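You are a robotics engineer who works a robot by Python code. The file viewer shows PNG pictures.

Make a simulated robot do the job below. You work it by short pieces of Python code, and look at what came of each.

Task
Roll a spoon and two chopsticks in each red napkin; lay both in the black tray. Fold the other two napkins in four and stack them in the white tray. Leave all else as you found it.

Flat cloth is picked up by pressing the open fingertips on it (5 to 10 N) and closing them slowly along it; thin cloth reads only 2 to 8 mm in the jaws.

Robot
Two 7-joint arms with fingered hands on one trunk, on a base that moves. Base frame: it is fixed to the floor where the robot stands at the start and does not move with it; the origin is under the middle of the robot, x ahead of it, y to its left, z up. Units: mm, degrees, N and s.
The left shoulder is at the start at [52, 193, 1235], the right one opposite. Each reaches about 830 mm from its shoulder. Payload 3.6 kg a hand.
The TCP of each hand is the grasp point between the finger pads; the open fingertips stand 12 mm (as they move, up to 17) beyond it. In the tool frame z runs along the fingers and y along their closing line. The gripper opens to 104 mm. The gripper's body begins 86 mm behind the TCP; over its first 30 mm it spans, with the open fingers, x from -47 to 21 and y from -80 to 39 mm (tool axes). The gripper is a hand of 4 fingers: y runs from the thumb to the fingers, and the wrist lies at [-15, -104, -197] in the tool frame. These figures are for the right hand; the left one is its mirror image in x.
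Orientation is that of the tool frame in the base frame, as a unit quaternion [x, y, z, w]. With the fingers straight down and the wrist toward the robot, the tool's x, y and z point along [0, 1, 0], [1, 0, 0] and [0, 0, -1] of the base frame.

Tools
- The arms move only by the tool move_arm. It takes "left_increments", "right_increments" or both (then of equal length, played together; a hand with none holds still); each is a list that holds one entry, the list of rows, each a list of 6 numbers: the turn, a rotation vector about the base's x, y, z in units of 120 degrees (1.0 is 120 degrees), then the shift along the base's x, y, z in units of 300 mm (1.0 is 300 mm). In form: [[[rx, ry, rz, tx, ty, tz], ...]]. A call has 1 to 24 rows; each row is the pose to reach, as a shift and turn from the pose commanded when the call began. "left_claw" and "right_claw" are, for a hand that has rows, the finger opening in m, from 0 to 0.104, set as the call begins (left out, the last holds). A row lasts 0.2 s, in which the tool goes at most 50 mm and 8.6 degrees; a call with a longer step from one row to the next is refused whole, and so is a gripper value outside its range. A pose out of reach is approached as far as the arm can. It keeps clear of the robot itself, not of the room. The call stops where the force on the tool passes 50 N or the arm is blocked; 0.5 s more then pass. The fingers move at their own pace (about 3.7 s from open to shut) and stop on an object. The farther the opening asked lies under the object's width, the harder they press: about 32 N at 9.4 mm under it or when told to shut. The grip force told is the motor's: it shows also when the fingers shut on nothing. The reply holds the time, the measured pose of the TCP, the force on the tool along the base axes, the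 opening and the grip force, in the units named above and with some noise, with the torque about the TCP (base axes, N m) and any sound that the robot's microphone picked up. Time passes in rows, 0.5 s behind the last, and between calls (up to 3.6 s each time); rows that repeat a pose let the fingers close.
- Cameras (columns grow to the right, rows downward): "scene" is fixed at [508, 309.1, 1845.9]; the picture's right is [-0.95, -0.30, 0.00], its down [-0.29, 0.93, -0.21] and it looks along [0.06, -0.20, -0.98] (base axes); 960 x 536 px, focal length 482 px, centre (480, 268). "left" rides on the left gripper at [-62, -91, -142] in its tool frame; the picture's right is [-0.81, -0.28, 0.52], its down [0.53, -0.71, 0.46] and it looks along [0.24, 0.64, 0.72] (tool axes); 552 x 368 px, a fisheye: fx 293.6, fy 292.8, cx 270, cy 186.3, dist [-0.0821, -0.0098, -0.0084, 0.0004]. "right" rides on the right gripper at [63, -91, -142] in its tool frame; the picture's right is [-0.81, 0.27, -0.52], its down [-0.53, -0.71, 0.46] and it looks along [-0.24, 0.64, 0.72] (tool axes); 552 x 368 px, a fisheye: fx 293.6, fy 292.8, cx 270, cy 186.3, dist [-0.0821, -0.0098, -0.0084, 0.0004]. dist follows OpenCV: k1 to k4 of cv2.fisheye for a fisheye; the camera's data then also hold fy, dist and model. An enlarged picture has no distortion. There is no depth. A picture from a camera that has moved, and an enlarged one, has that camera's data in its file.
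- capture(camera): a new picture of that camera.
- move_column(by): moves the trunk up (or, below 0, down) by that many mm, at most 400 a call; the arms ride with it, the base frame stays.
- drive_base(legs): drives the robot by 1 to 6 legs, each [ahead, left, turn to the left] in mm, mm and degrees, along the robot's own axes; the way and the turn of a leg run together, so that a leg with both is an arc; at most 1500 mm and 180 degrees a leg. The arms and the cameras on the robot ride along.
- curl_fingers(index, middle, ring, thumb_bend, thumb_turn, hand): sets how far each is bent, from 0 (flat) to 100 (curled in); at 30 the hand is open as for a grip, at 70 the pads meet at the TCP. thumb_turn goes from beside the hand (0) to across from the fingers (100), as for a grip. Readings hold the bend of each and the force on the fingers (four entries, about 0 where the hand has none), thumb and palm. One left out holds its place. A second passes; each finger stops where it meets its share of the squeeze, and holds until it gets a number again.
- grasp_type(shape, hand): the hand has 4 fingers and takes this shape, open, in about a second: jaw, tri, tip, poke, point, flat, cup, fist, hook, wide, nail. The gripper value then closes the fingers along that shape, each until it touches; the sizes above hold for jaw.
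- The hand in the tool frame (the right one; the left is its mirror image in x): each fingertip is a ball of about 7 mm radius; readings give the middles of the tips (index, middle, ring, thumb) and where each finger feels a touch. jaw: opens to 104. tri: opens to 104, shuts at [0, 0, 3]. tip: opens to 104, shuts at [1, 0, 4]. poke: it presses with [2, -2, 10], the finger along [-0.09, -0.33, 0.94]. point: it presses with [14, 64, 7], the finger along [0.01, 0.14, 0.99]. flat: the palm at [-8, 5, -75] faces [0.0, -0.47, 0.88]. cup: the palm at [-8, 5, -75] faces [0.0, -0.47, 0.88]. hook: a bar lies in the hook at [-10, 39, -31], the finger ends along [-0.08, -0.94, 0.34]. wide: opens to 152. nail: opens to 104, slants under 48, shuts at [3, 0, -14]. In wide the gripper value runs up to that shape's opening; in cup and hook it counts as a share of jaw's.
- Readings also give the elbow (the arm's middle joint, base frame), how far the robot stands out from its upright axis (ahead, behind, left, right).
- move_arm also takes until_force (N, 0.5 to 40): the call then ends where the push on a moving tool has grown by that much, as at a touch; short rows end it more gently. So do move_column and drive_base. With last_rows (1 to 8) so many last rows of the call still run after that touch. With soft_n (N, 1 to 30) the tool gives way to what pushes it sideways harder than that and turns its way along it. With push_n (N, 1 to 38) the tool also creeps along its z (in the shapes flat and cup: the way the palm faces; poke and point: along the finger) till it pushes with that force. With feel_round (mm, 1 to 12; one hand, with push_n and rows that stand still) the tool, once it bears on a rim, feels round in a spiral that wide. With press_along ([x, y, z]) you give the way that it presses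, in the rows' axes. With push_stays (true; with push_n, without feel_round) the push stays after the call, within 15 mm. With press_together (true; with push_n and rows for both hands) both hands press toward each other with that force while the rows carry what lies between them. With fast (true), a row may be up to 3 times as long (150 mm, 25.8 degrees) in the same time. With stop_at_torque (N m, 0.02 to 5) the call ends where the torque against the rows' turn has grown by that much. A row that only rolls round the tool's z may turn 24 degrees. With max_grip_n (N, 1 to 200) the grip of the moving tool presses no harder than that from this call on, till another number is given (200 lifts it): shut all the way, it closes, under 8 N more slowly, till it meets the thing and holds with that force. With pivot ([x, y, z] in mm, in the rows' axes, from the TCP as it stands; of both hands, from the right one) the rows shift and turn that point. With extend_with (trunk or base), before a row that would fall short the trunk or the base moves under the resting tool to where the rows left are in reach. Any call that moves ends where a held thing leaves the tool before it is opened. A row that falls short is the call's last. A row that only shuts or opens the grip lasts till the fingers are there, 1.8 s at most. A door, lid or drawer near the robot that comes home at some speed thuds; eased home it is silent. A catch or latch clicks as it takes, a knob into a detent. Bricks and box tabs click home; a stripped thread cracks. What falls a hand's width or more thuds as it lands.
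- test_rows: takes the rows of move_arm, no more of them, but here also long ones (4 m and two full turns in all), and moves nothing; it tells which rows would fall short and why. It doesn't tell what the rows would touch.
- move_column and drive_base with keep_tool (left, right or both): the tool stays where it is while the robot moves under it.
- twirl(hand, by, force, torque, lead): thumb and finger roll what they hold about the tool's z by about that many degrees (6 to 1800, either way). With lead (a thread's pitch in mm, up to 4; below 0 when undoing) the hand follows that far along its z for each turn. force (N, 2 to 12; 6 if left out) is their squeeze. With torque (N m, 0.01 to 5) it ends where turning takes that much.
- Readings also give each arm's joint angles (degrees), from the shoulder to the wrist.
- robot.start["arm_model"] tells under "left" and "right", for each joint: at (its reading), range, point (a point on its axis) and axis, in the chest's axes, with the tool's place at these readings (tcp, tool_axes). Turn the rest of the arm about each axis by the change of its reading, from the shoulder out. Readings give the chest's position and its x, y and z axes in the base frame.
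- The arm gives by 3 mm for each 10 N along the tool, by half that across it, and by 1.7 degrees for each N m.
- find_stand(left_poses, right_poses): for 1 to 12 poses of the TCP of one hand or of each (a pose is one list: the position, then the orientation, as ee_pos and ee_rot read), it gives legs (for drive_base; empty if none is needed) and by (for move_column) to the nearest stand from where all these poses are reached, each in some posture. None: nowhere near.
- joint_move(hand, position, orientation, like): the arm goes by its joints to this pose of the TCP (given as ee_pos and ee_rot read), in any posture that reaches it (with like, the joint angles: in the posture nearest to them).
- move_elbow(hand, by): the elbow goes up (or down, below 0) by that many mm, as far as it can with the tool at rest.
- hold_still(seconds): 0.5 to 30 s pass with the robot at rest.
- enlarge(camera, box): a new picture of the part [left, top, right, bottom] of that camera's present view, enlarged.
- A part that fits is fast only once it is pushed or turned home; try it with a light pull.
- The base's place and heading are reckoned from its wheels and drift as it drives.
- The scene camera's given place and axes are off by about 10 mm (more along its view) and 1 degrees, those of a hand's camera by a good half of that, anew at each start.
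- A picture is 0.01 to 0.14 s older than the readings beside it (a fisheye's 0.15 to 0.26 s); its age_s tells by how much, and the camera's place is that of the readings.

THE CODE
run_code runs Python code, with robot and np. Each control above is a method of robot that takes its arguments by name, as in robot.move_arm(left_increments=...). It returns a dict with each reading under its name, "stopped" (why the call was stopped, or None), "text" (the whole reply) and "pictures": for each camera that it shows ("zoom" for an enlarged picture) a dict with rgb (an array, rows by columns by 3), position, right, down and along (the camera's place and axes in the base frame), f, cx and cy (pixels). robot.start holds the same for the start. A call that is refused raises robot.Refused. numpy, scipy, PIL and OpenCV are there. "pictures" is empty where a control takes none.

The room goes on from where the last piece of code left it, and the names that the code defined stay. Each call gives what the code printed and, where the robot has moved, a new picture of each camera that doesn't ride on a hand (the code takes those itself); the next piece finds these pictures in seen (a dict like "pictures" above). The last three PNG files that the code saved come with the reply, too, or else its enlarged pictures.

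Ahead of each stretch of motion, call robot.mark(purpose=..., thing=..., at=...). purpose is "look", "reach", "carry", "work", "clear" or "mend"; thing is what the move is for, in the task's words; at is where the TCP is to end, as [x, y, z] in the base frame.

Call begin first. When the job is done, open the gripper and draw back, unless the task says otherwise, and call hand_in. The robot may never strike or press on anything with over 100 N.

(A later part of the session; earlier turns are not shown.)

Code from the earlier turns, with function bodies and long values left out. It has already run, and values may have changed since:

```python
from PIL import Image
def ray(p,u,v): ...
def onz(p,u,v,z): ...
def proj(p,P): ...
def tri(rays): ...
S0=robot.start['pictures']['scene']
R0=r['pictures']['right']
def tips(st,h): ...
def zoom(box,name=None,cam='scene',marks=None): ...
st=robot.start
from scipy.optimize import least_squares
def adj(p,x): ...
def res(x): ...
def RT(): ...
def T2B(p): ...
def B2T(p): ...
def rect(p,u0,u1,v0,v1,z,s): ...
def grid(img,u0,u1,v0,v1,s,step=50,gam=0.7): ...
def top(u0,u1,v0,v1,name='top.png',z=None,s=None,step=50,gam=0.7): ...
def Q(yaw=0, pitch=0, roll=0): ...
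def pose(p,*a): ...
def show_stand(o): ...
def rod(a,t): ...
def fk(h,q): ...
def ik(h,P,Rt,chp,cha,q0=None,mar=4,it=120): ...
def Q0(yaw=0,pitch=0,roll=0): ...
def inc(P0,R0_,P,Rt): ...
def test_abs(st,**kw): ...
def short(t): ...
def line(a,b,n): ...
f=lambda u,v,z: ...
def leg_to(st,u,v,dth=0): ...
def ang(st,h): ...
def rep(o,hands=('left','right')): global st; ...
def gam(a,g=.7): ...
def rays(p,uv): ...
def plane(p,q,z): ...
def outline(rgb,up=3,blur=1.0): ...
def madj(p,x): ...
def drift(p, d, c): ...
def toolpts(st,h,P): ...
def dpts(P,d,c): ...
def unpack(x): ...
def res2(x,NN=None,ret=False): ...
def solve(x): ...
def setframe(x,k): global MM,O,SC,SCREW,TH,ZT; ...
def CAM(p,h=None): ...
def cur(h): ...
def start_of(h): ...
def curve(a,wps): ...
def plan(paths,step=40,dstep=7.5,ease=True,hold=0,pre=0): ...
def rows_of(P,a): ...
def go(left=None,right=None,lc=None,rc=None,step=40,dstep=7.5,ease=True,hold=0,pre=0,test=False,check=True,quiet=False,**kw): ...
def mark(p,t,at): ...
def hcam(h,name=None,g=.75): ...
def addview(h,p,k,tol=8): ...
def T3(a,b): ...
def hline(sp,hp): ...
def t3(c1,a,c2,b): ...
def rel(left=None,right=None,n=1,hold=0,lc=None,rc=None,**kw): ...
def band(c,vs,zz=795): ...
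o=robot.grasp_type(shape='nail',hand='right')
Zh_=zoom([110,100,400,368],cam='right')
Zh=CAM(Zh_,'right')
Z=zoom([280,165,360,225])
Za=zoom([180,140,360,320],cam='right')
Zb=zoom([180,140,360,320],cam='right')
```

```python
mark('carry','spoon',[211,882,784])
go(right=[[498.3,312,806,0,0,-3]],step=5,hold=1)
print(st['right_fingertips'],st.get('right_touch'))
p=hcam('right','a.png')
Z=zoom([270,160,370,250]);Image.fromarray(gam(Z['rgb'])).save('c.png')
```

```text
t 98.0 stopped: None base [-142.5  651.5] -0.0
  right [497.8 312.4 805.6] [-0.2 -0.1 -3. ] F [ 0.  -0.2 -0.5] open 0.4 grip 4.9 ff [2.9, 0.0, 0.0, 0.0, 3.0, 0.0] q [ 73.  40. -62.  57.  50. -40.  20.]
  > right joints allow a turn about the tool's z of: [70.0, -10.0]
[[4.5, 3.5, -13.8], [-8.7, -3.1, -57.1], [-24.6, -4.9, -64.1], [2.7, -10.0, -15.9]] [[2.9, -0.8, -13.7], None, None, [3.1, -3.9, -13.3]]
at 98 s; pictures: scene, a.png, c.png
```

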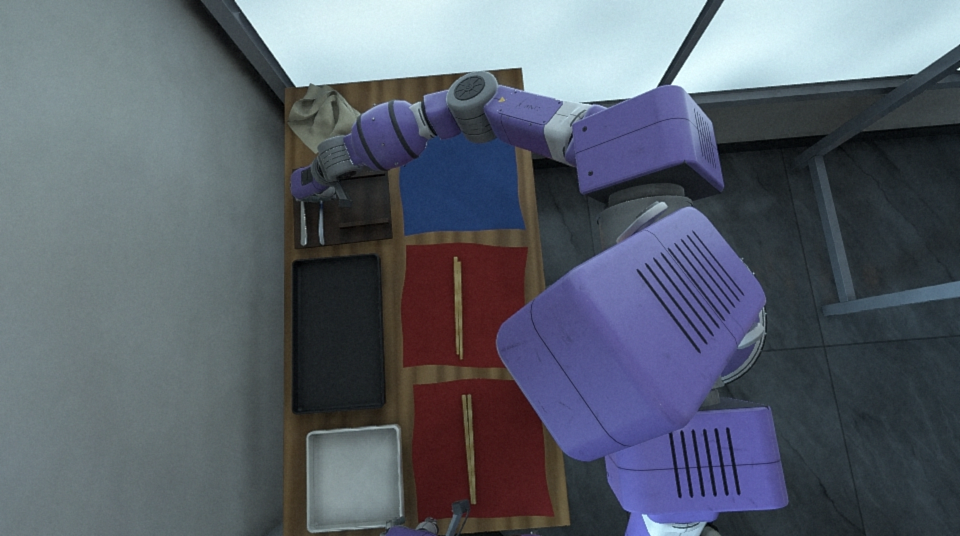

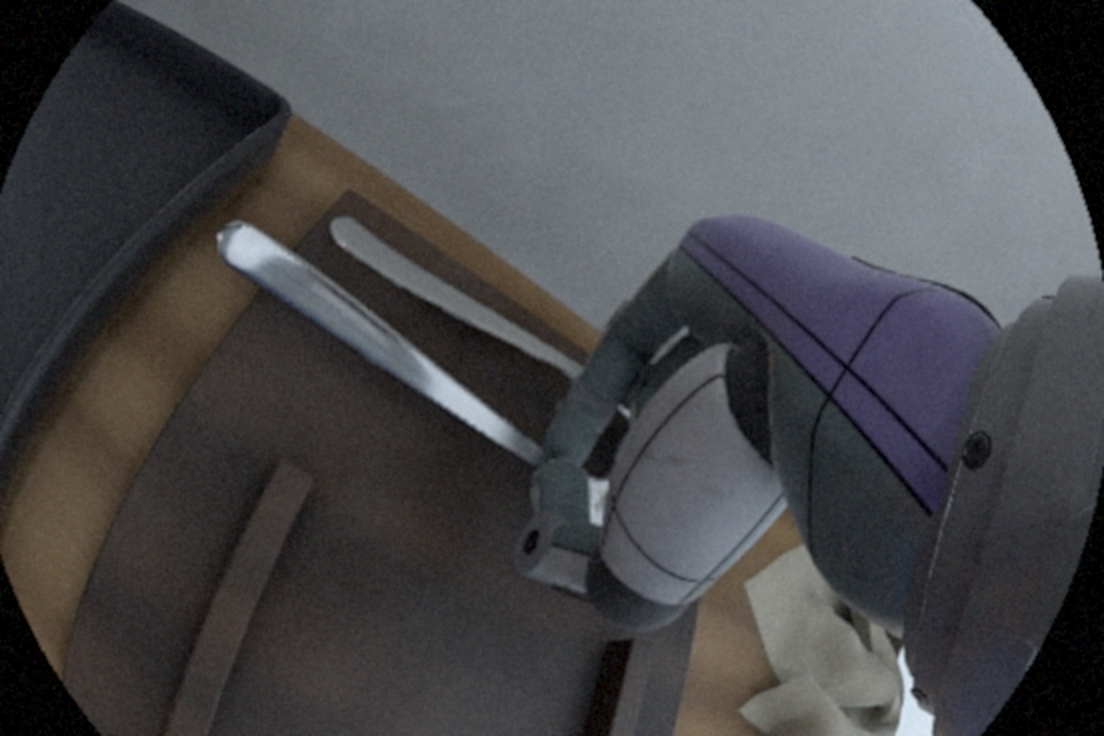

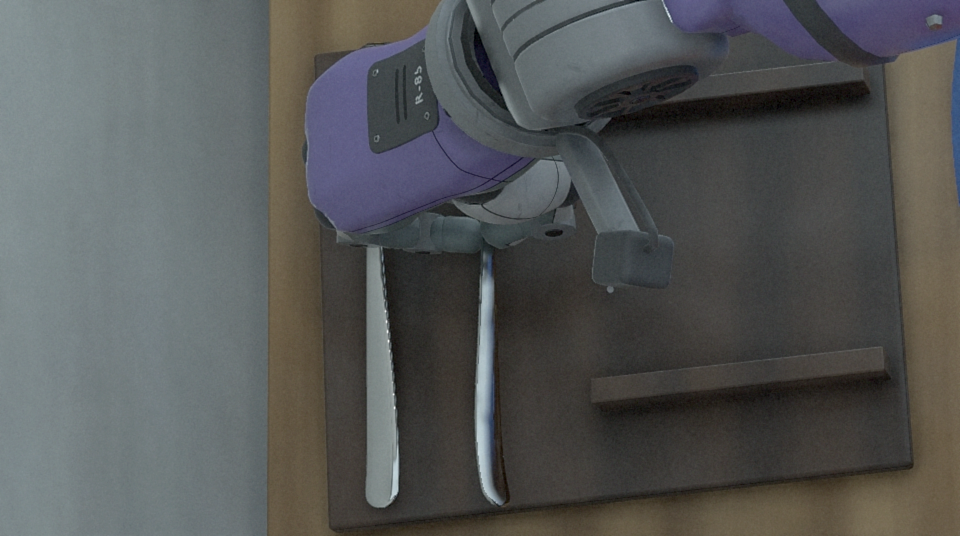

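```python
print(t3(CAM(Z),(496,505),CAM(p,'right'),(222/2,232/2)))
go(right=[[496,314,826,0,0,-3]],step=6,hold=1,rc=0,max_grip_n=9)
print(st['right_fingertips'],st.get('right_touch'))
p=hcam('right','a.png')
Z=zoom([270,160,370,250]);Image.fromarray(gam(Z['rgb'])).save('c.png')
```

```text
(array([490.4, 428.4, 826.4]), [0.1, 0.1])
t 99.3 stopped: None base [-142.5  651.5] -0.0
  right [496.2 314.4 825.6] [-0.2 -0.1 -3. ] F [-0.7  0.1 -0.8] open 0.0 grip 9.3 ff [6.4, 0.0, 0.0, 0.0, 6.5, 0.0] q [ 73.  43. -61.  61.  49. -44.  22.]
  > right joints allow a turn about the tool's z of: [80.0, -40.0]
[[4.5, 3.5, -13.8], [-8.4, -2.1, -58.5], [-24.5, -3.9, -66.1], [2.8, -9.1, -16.5]] [[3.2, -0.5, -12.2], None, None, [3.0, -3.7, -12.5]]
at 99 s; pictures: scene, a.png, c.png
```

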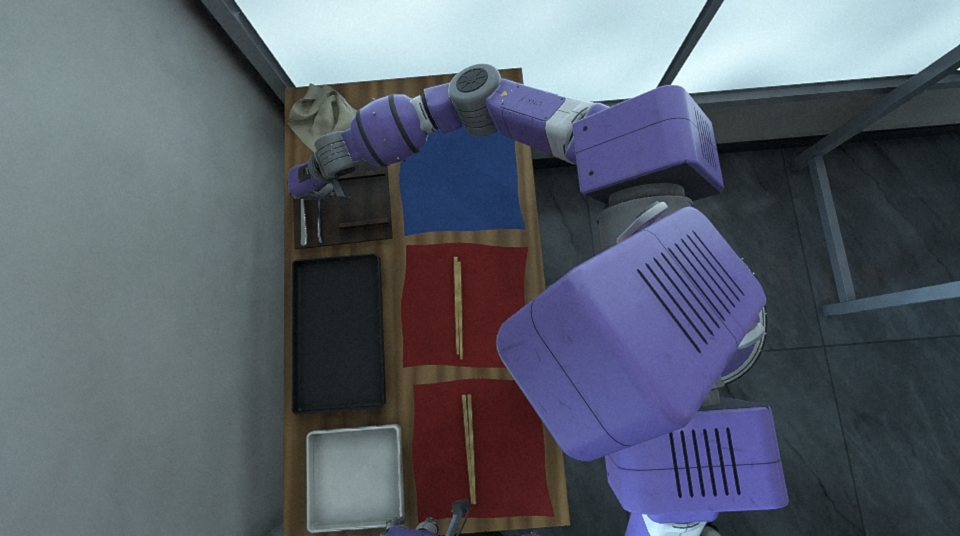

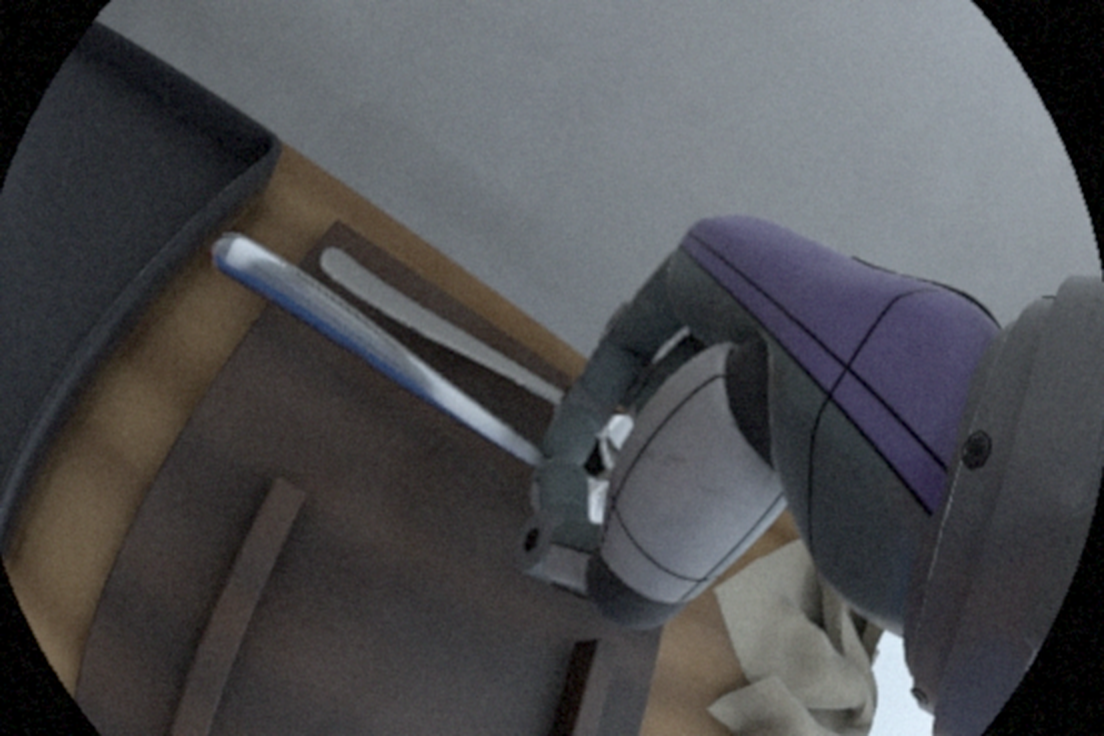

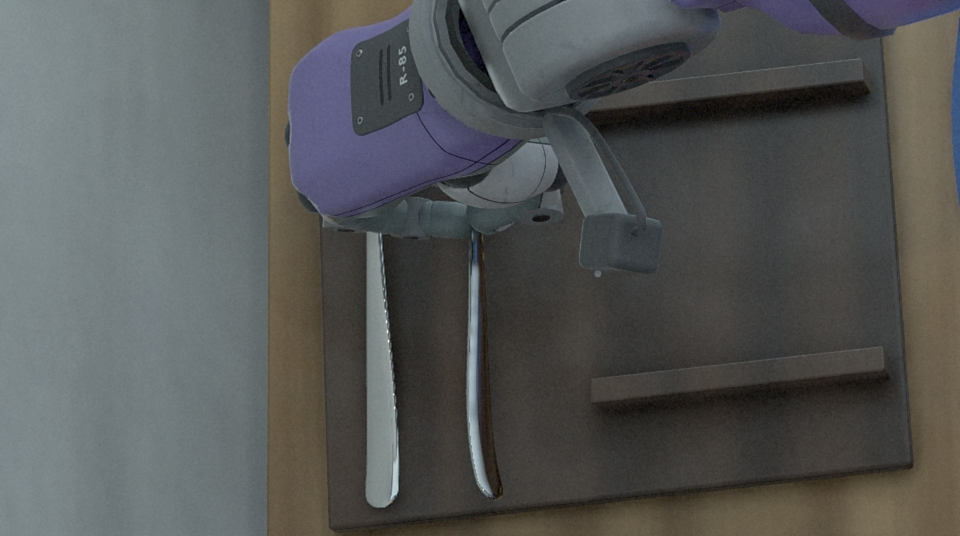

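```python
W=[[440,345,836,0,0,-3],[260,560,836,1,5,-2],[192,820,825,3,13,0],[186,867,808,3,16,0]]
go(right=W,step=34,test=True)
go(right=W,step=34)
print(st['right_fingertips'],st.get('right_touch'))
p=hcam('right','a.png')
im,s=top(100,300,730,1050,'b.png',z=815,s=3,step=20)
```

```text
21 rows: every row is in reach
t 103.9 stopped: None base [-142.5  651.5] -0.0
  right [185.4 867.7 807.9] [ 2.9 16.   0. ] F [-0.3  0.  -0.8] open 0.0 grip 9.1 ff [6.2, 0.0, 0.0, 0.0, 6.5, 0.0] q [ 65. -14. -86.  79.  22. -93.  85.]
  > right joints allow a turn about the tool's z of: [20.0, -130.0]
[[4.5, 3.5, -13.8], [-8.4, -2.1, -58.5], [-24.5, -3.9, -66.1], [2.8, -9.1, -16.5]] [[3.6, -0.8, -13.8], None, None, [3.3, -3.5, -12.1]]
at 104 s; pictures: scene, a.png, b.png
```

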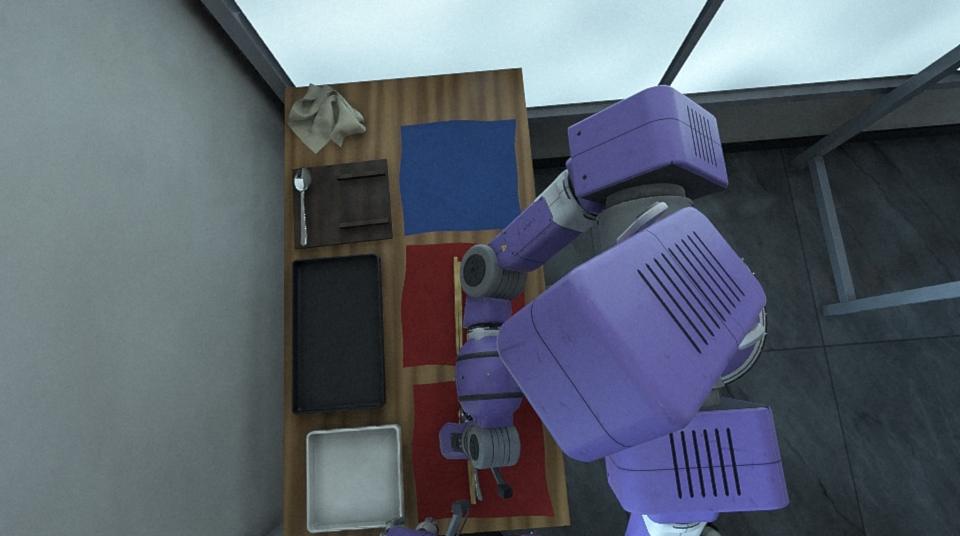

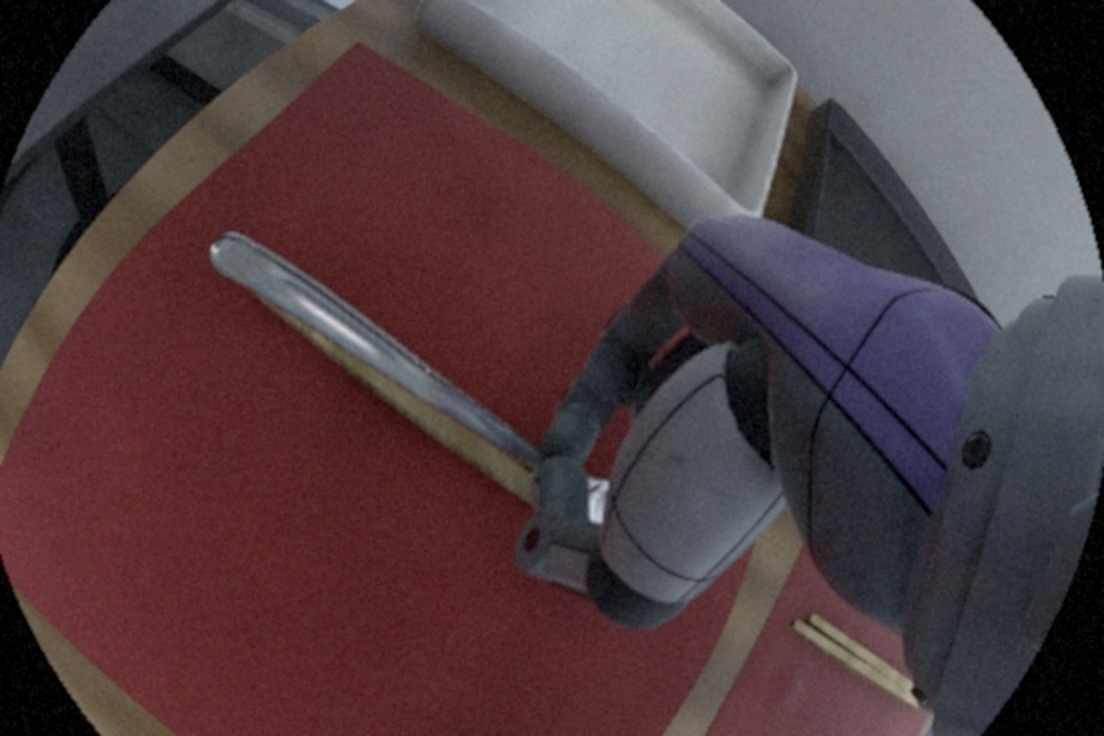

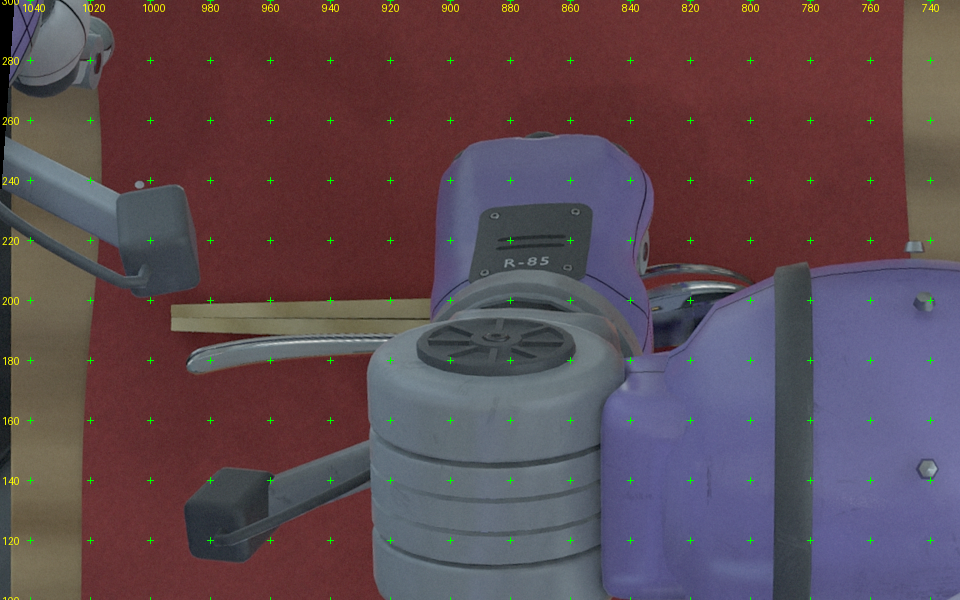

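```python
go(right=[[196,867,798,-4,18,0],[196,867,789,-4,18,0]],step=5,dstep=3,until_force=2.5)
p=hcam('right','a.png')
mark('clear','spoon',[196,867,830])
go(right=[cur('right')],rc=22,hold=3)
p=hcam('right','c.png')
im,s=top(100,300,730,1050,'b.png',z=790,s=3,step=20)
```

```text
t 105.8 stopped: stopped in row 6 (right hand): the force on the tool changed by as much as was asked; the commanded pose now lies on the row's line, as far along as the tool got base [-142.5  651.5] -0.0
  right [195.3 868.  791.2] [-4.  17.7  0.2] F [-0.9  0.1  0.9] open 0.0 grip 8.7 ff [6.9, 0.1, 0.2, 0.1, 8.6, 0.0] q [ 66. -15. -87.  73.  25. -91.  90.]
  > right joints allow a turn about the tool's z of: [20.0, -130.0]
  > stopped in row 6 (right hand): the force on the tool changed by as much as was asked; the commanded pose now lies on the row's line, as far along as the tool got
t 107.7 stopped: None base [-142.5  651.5] -0.0
  right [195.4 867.7 790.9] [-4.1 17.7  0.2] F [-0.7  0.2 -0.4] open 22.0 grip 0.2 ff [0.1, 0.1, 0.1, 0.1, 0.1, 0.0] q [ 66. -15. -87.  73.  24. -91.  90.]
  > right joints allow a turn about the tool's z of: [20.0, -130.0]
at 108 s; pictures: scene, a.png, c.png, b.png
```

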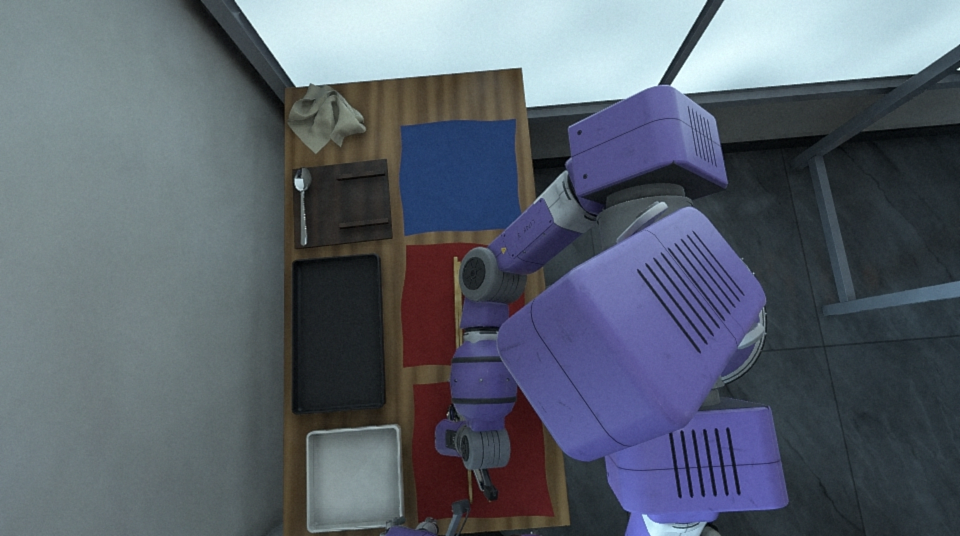

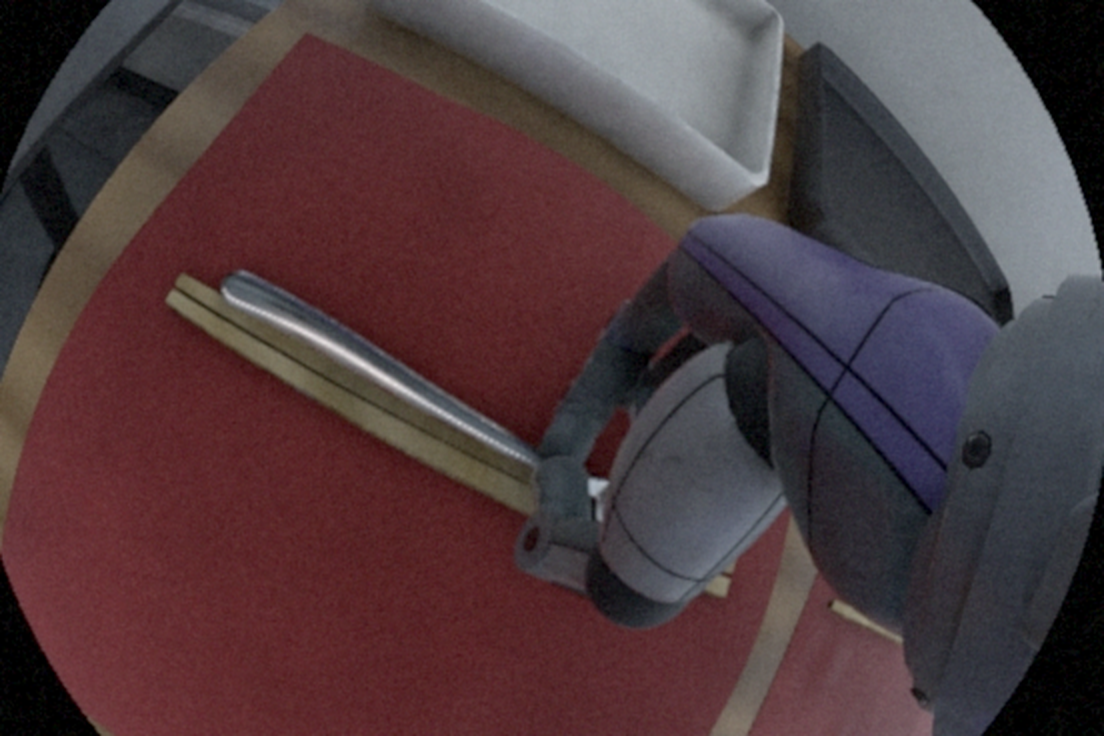

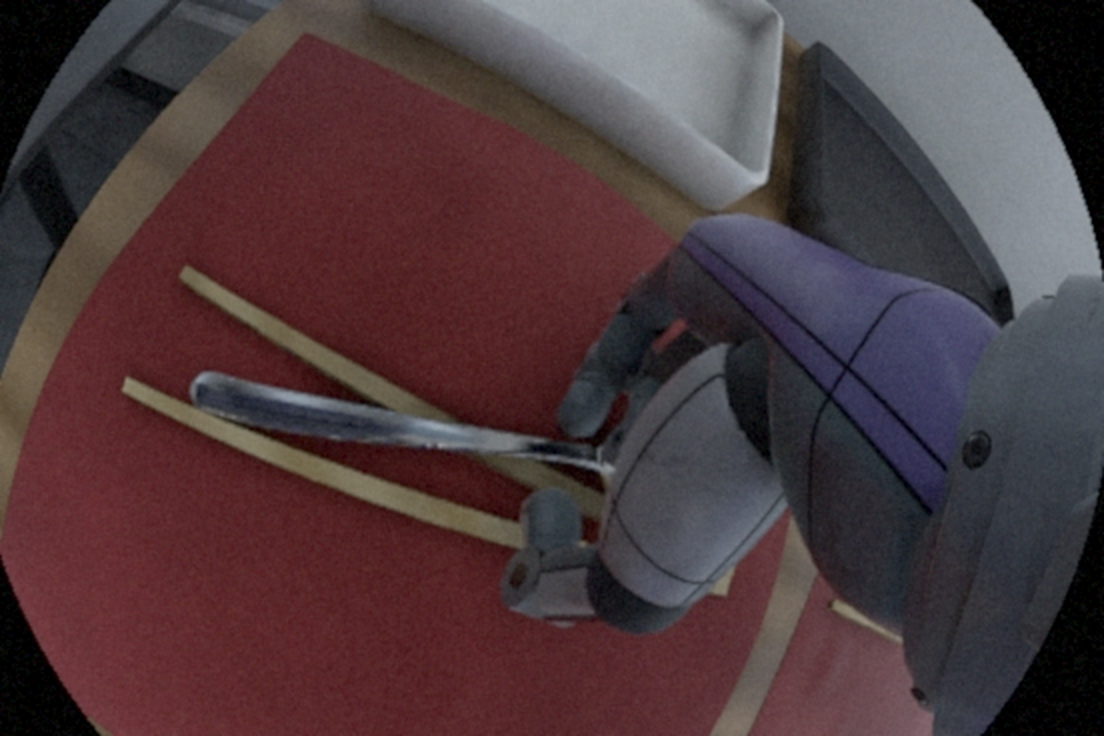

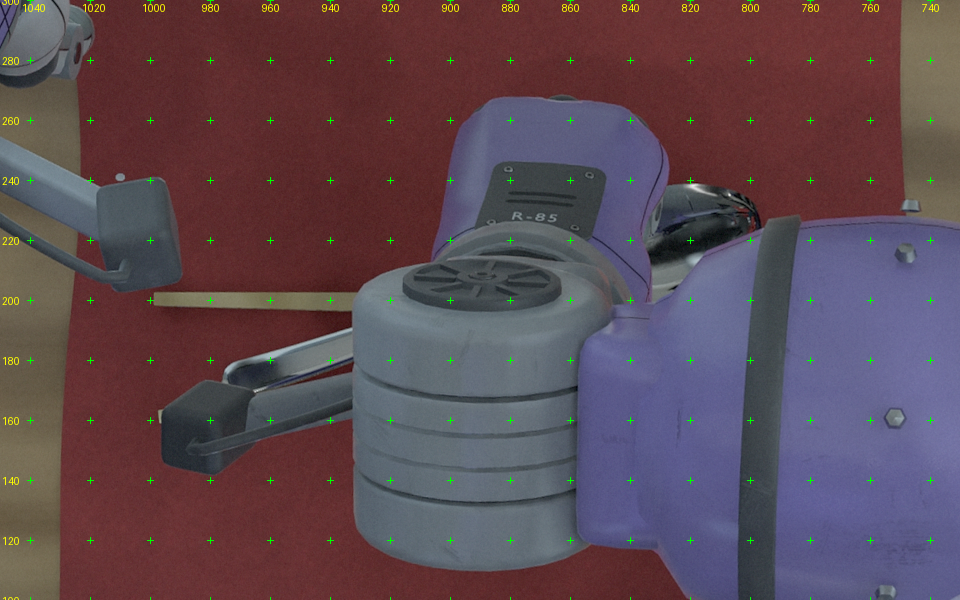

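```python
def az(c,pts):
    out=[]
    for q in pts:
        o,d=ray(c,*q);d=RT().inv().apply(d);out.append((np.r_[B2T(o)[:2],0],np.r_[d[:2],0]/np.linalg.norm(d[:2])))
    return out
a=az(CAM(S0),[(200,0),(283,103)]);b=az(CAM(R0,'right'),[(795/2,0),(700/2,95/2)])
print(a,b)
A=np.zeros((2,2));bb=np.zeros(2)
for o_,d in a+b:
    M=np.eye(2)-np.outer(d[:2],d[:2]);A+=M;bb+=M@o_[:2]
print('wall corner',np.linalg.solve(A,bb))
W=[[195,866,822,-4,16,0],[290,640,860,-2,8,-1],[510,325,840,-1,0,-3],[546.3,298.5,810,-1,0,-3],[546.3,298.5,790.5,-1,0,-3]]
go(right=W,step=44,test=True)
```

```text
[(array([132.9, 720.3,   0. ]), array([ 0.6, -0.8,  0. ])), (array([132.9, 720.3,   0. ]), array([ 0.6, -0.8,  0. ]))] [(array([-212.1,  517. ,    0. ]), array([ 0.9, -0.5,  0. ])), (array([-212.1,  517. ,    0. ]), array([ 0.8, -0.5,  0. ]))]
wall corner [635.8  -8.3]
18 rows: right hand would fall short: row 18 (row 18: the arm is stretched; short by 12.0 mm and 0.0 degrees; the last pose is in reach with the trunk moved by -100.0 mm; with extend_with the robot looks for a place from which the rows are in reach)
at 108 s; pictures: scene
```

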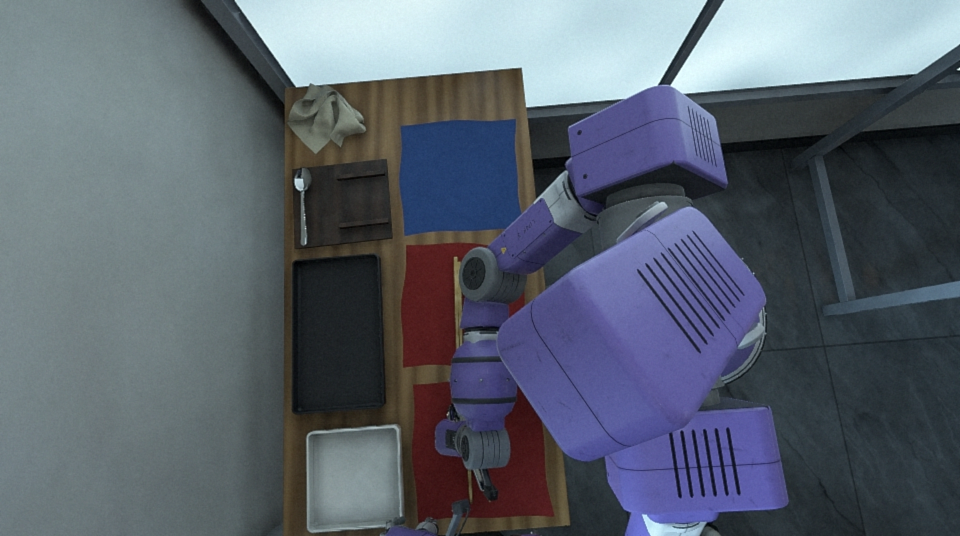

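```python
def at_pinch(p,a,off=(2.6,-0.5,-13.9)):
    return list(np.array(p,float)-RT().inv().apply(Q(*a).apply(off)))+list(a)
for a in ((-1,-5,-10),(-1,-6,-14),(-1,-8,-16)):
    g=at_pinch([546,301,804.2],a);print(np.array(g))
    W=[[195,866,822,-4,16,0],[290,640,860,-2,8,-3],[510,325,840,*a],[g[0],g[1],g[2]+20,*a],g]
    go(right=W,step=44,test=True)
```

```text
[547.6 296.  791.1  -1.   -5.  -10. ]
19 rows: every row is in reach
[547.7 295.1 791.5  -1.   -6.  -14. ]
19 rows: every row is in reach
[548.1 294.6 791.7  -1.   -8.  -16. ]
19 rows: every row is in reach
at 108 s; pictures: scene
```

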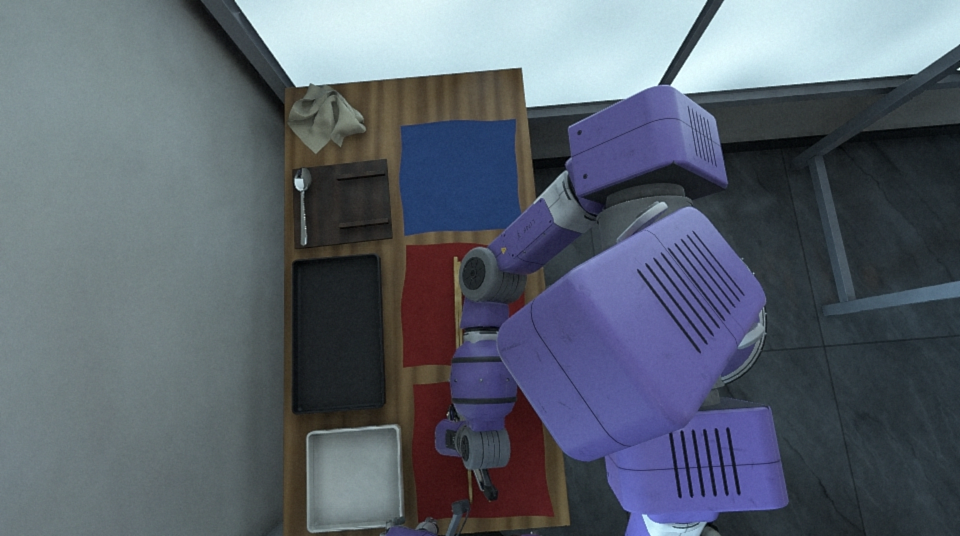

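```python
a=(-1,-5,-10);g=at_pinch([546.3,301,804.2],a)
mark('reach','spoon',g)
W=[[195,866,822,-4,16,0],[290,640,860,-2,8,-3],[510,325,840,*a],[g[0],g[1],g[2]+20,*a],g]
go(right=W,step=42,rc=18,hold=1)
print(B2T(tips(st,'right')),st.get('right_touch'))
Za=zoom([180,140,360,320],cam='right');Image.fromarray(gam(Za['rgb'])).resize((750,750),Image.LANCZOS).save('a.png')
Z=zoom([265,160,345,220]);Image.fromarray(gam(Z['rgb'])).save('c.png')
im,s=top(100,300,730,1050,'b.png',z=788,s=3,step=20)
```

```text
t 112.0 stopped: None base [-142.6  651.4] -0.0
  right [548.6 295.2 791.2] [ -1.4  -4.8 -10.1] F [-0.4  0.1 -0.2] open 19.4 grip 0.0 ff [0.1, 0.1, 0.1, 0.0, 0.0, 0.1] q [ 83.  28. -81.  30.  57. -26.  18.]
  > right joints allow a turn about the tool's z of: [0.0, 0.0]
[[563.1 300.5 806.2]
 [540.9 294.8 838.6]
 [535.7 280.5 849.6]
 [530.3 299.6 803.6]] None
at 112 s; pictures: scene, a.png, c.png, b.png
```

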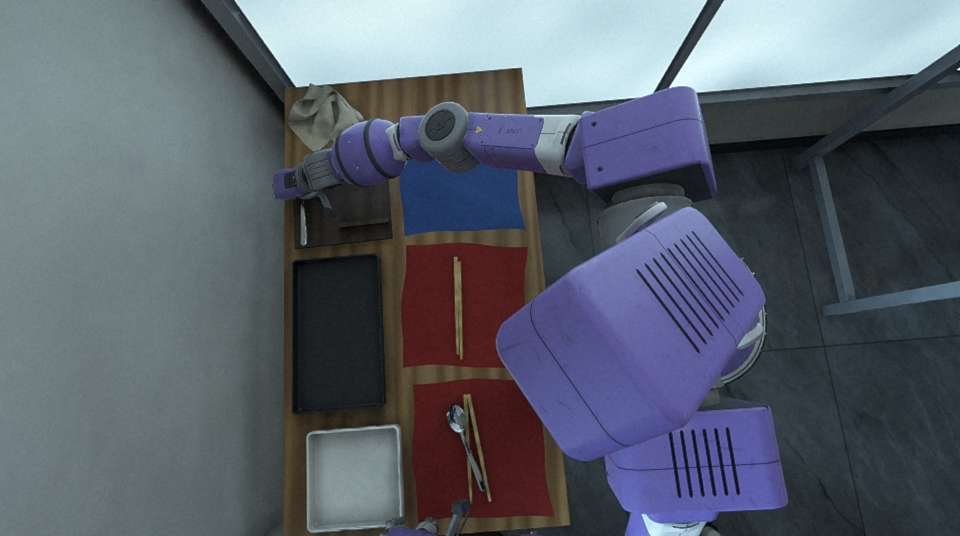

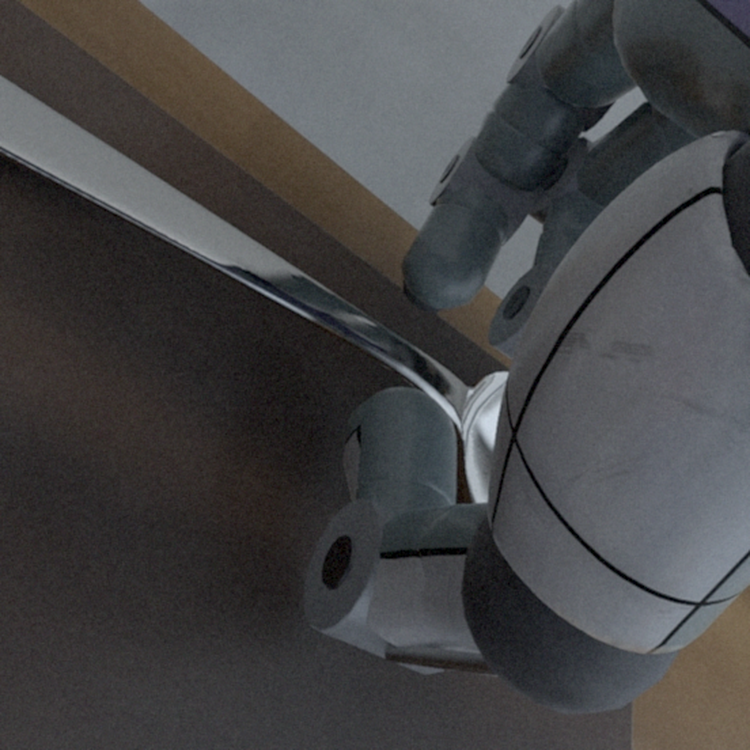

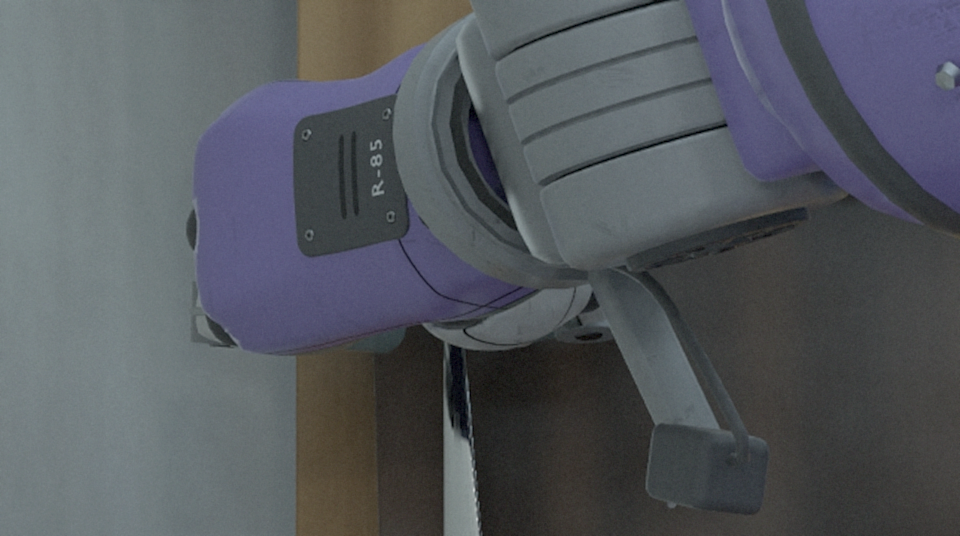

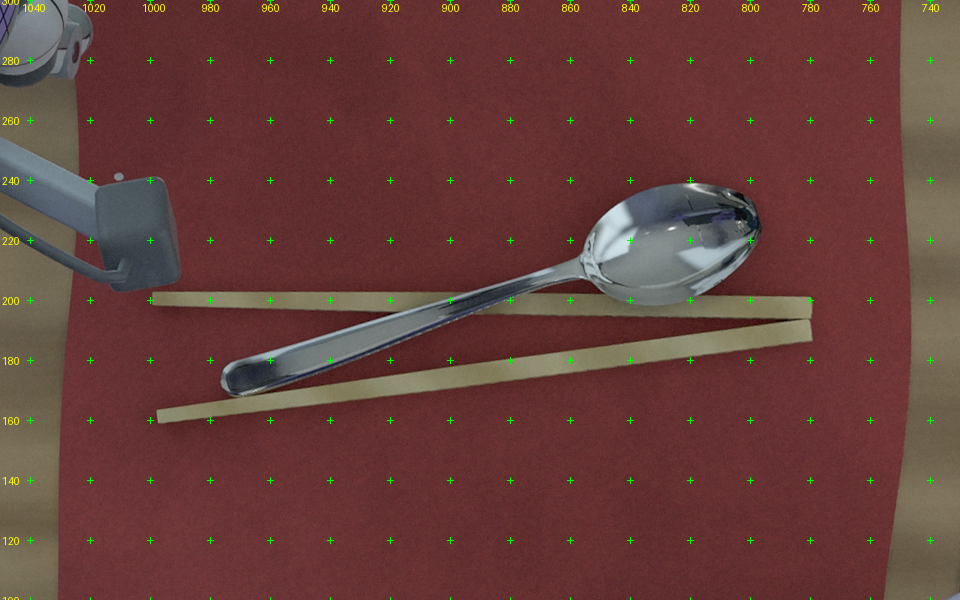

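```python
g2=[g[0]-1.3,g[1]+2.3,g[2]-.9,*a]
go(right=[g2],rc=0,hold=4,max_grip_n=5)
print(st['right_fingertips'],st.get('right_touch'))
Zb=zoom([180,140,360,320],cam='right');Image.fromarray(gam(Zb['rgb'])).resize((750,750),Image.LANCZOS).save('a.png')
tc=st.get('right_touch')
if tc and tc[0] and tc[3] and st['right_finger forces'][4]>2 and -17<tc[0][2]<-11:
    mark('carry','spoon',[212,555,790])
    go(right=[[g2[0]-1,g2[1]+1,g2[2]+17,*a]],step=5,hold=0)
    print(st['right_fingertips'],st.get('right_touch'))
p=hcam('right','b.png')
```

```text
t 113.4 stopped: None base [-142.5  651.5] -0.0
  right [546.6 297.2 789.9] [ -1.4  -4.7 -10.1] F [-0.1  0.4  0. ] open 3.2 grip 4.7 ff [3.3, 0.0, 0.0, 0.1, 3.3, 0.0] q [ 83.  29. -82.  32.  55. -26.  21.]
  > right joints allow a turn about the tool's z of: [0.0, 0.0]
[[4.7, 5.7, -14.4], [-8.3, -3.6, -49.9], [-24.2, -7.1, -58.5], [3.3, -10.9, -16.2]] [[3.4, 1.7, -14.7], None, None, [3.0, -5.4, -15.2]]
t 114.8 stopped: None base [-142.5  651.5] -0.0
  right [545.8 298.3 807.4] [ -1.4  -4.7 -10.1] F [-0.7 -0.7 -0.1] open 0.7 grip 4.8 ff [3.8, 0.0, 0.1, 0.0, 3.9, 0.0] q [ 84.  32. -82.  40.  51. -30.  26.]
  > right joints allow a turn about the tool's z of: [50.0, 0.0]
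[[3.2, 5.5, -13.2], [-7.4, -2.9, -56.2], [-25.1, -5.6, -63.0], [2.0, -11.3, -16.2]] [[4.3, 0.5, -14.1], None, None, [2.7, -5.2, -13.5]]
at 115 s; pictures: scene, a.png, b.png
```

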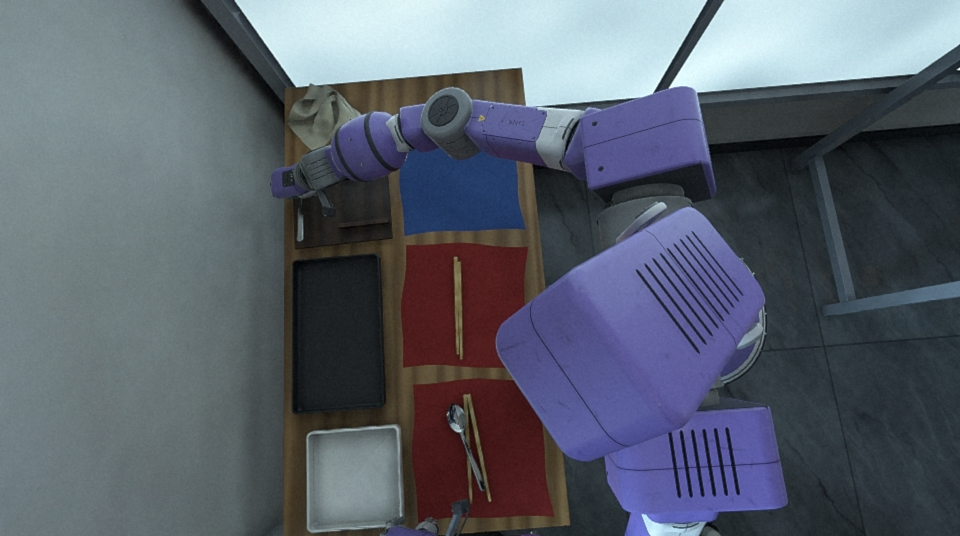

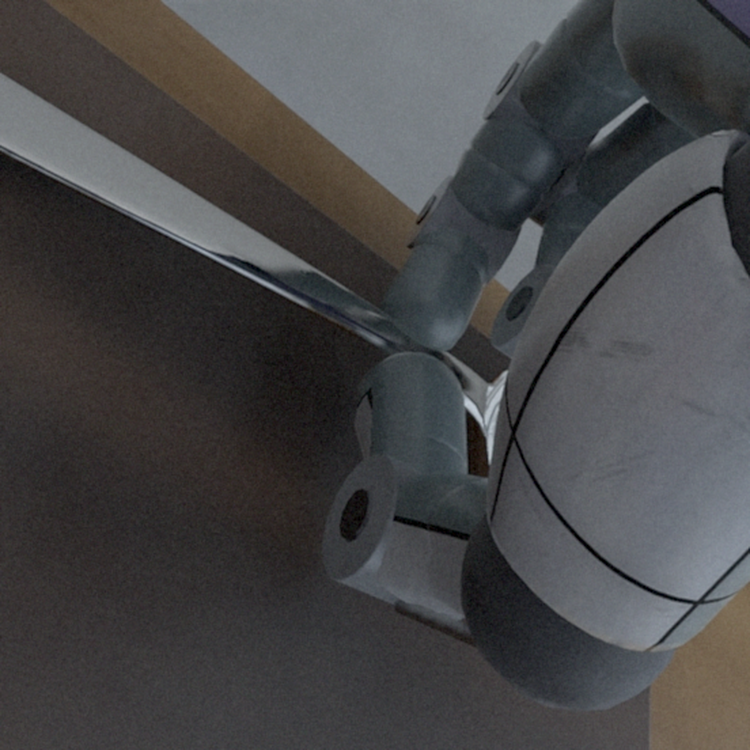

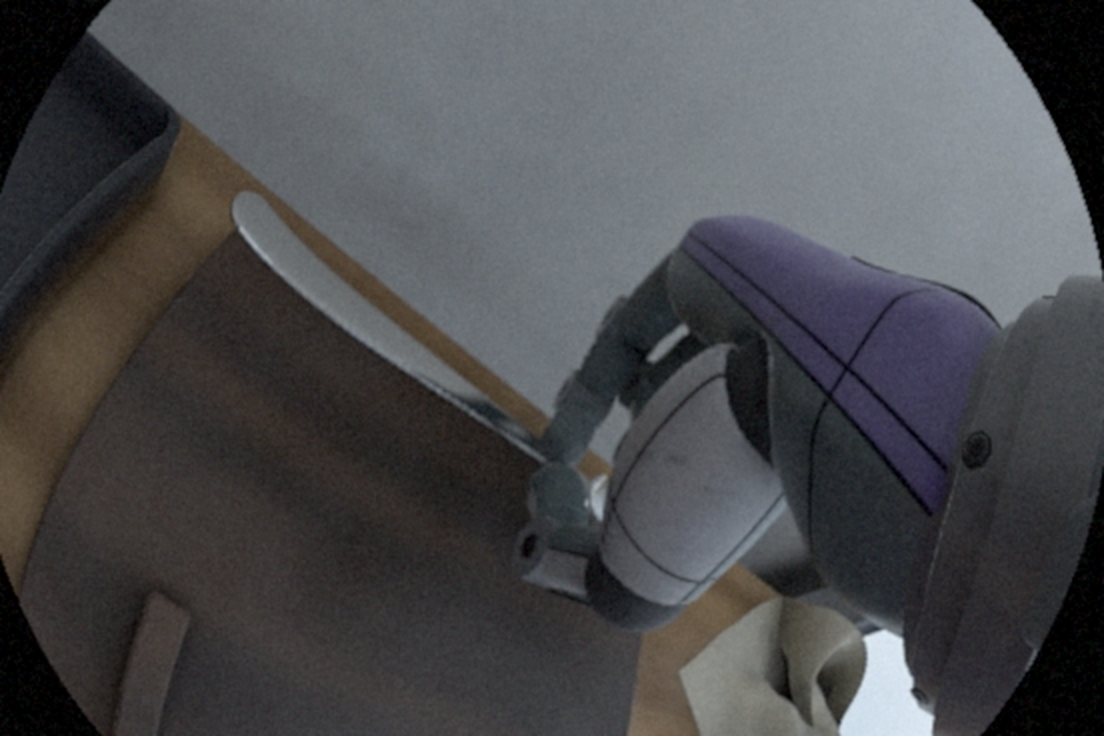

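```python
go(right=[[538,304,832,-1.4,-5,-10]],step=7,rc=0,max_grip_n=6.5)
print(st['right_fingertips'],st.get('right_touch'))
p=hcam('right','b.png')
Z=zoom([265,160,365,250]);Image.fromarray(gam(Z['rgb'])).save('c.png')
```

```text
t 116.2 stopped: None base [-142.5  651.5] -0.0
  right [538.  302.7 832.1] [ -1.4  -4.7 -10.1] F [-0.2 -0.  -0.3] open 0.7 grip 7.1 ff [5.4, 0.0, 0.1, 0.0, 5.3, 0.0] q [ 85.  38. -81.  51.  46. -36.  32.]
  > right joints allow a turn about the tool's z of: [60.0, -10.0]
[[3.7, 4.8, -14.3], [-8.5, -1.8, -58.4], [-25.1, -5.3, -66.5], [1.7, -11.2, -14.7]] [[3.0, 0.7, -14.3], None, None, [1.9, -5.5, -15.4]]
at 116 s; pictures: scene, b.png, c.png
```

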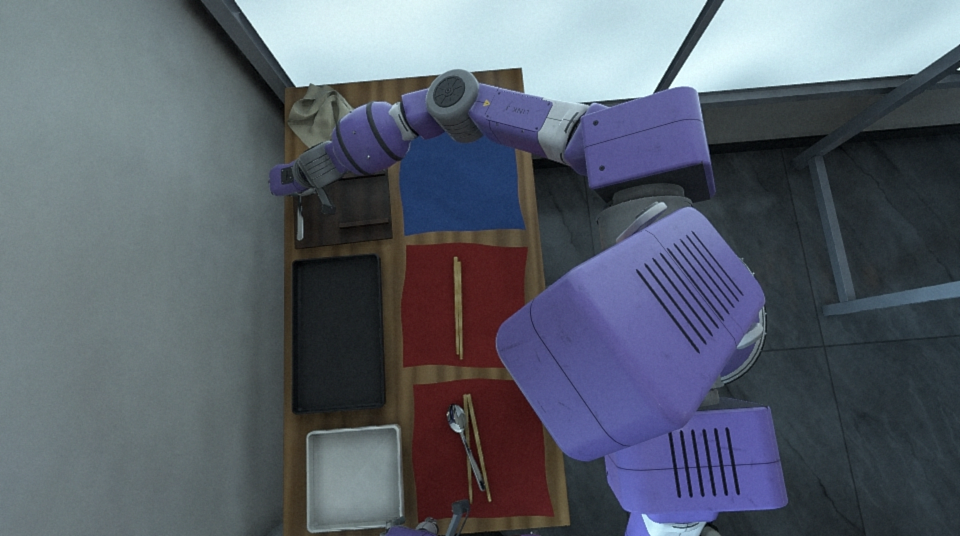

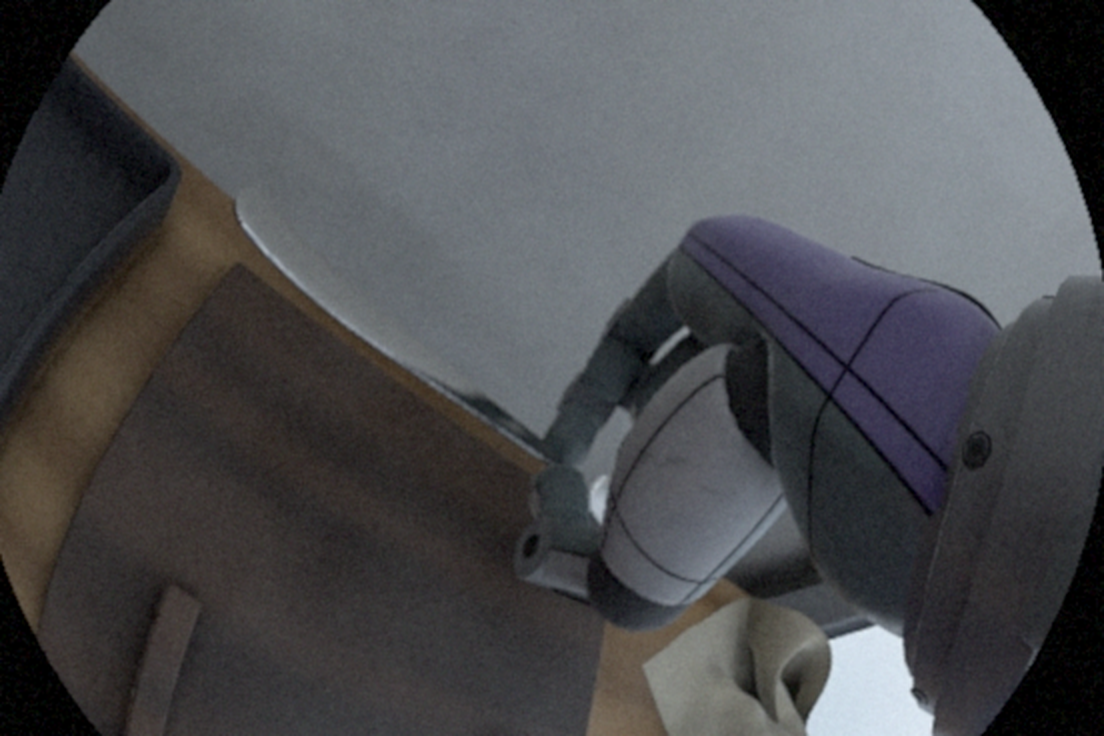

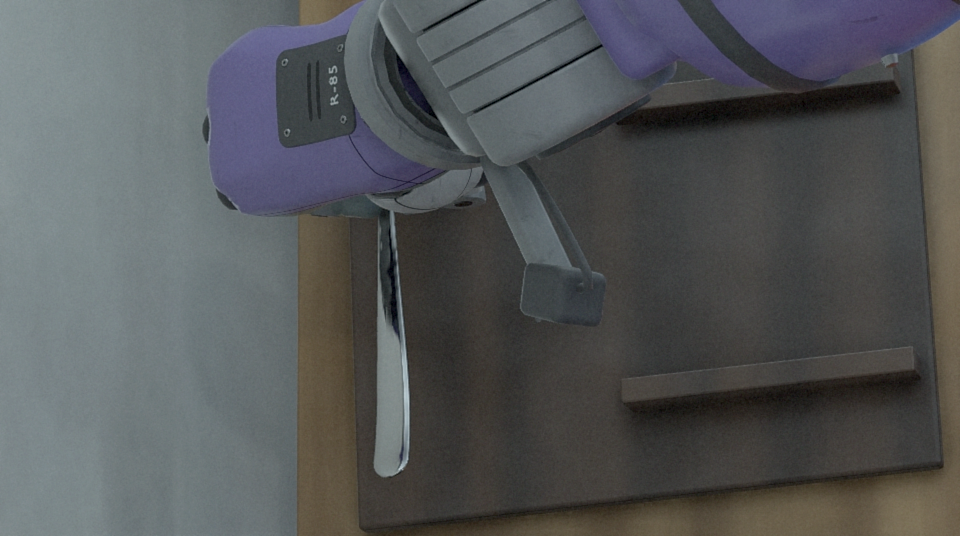

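```python
E,e=t3(CAM(Z),(390,477),CAM(p,'right'),(241/2,194/2));c=cur('right');print(E,e)
Et=Q(*c[3:]).inv().apply(RT().apply(E-c[:3]));print('end in tool',Et)
pin=np.array([2.6,-2.5,-14.6])
def resid(x):
    d=RT().inv().apply(Q(x[0],-3,x[1]).apply(Et-pin));return [d[0]-117*np.sin(np.radians(2)),d[2]+13]
yw,rl=least_squares(resid,[0,-15]).x;print(yw,rl)
a=(yw,-3,rl);g=at_pinch([215,558,797],a,pin);print(np.array(g))
W=[[440,360,842,-1,-4,-12],[250,530,830,*a],[g[0],g[1],g[2]+16,*a]]
go(right=W,step=32)
print(st['right_fingertips'],st.get('right_touch'))
p=hcam('right','a.png')
im,s=top(100,300,420,740,'b.png',z=805,s=3,step=20)
```

```text
[531.9 420.5 853. ] [0.5, 0.5]
end in tool [112.1  -7.3 -41.7]
-4.182092917157758 -20.414173963875008
[217.6 550.3 784.4  -4.2  -3.  -20.4]
t 119.6 stopped: None base [-142.5  651.5] -0.0
  right [218.2 549.5 800.8] [ -4.6  -3.  -20.6] F [-0.2 -0.2 -0.4] open 0.7 grip 6.7 ff [6.1, 0.0, 0.1, 0.0, 6.0, 0.1] q [  65.   30.  -95.  119.    2. -108.   86.]
  > right joints allow a turn about the tool's z of: [10.0, -270.0]
[[3.7, 4.8, -14.3], [-8.1, -2.0, -59.2], [-25.1, -5.3, -66.5], [2.7, -10.5, -15.6]] [[3.1, 1.1, -14.4], None, None, [3.2, -5.0, -15.2]]
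at 120 s; pictures: scene, a.png, b.png
```

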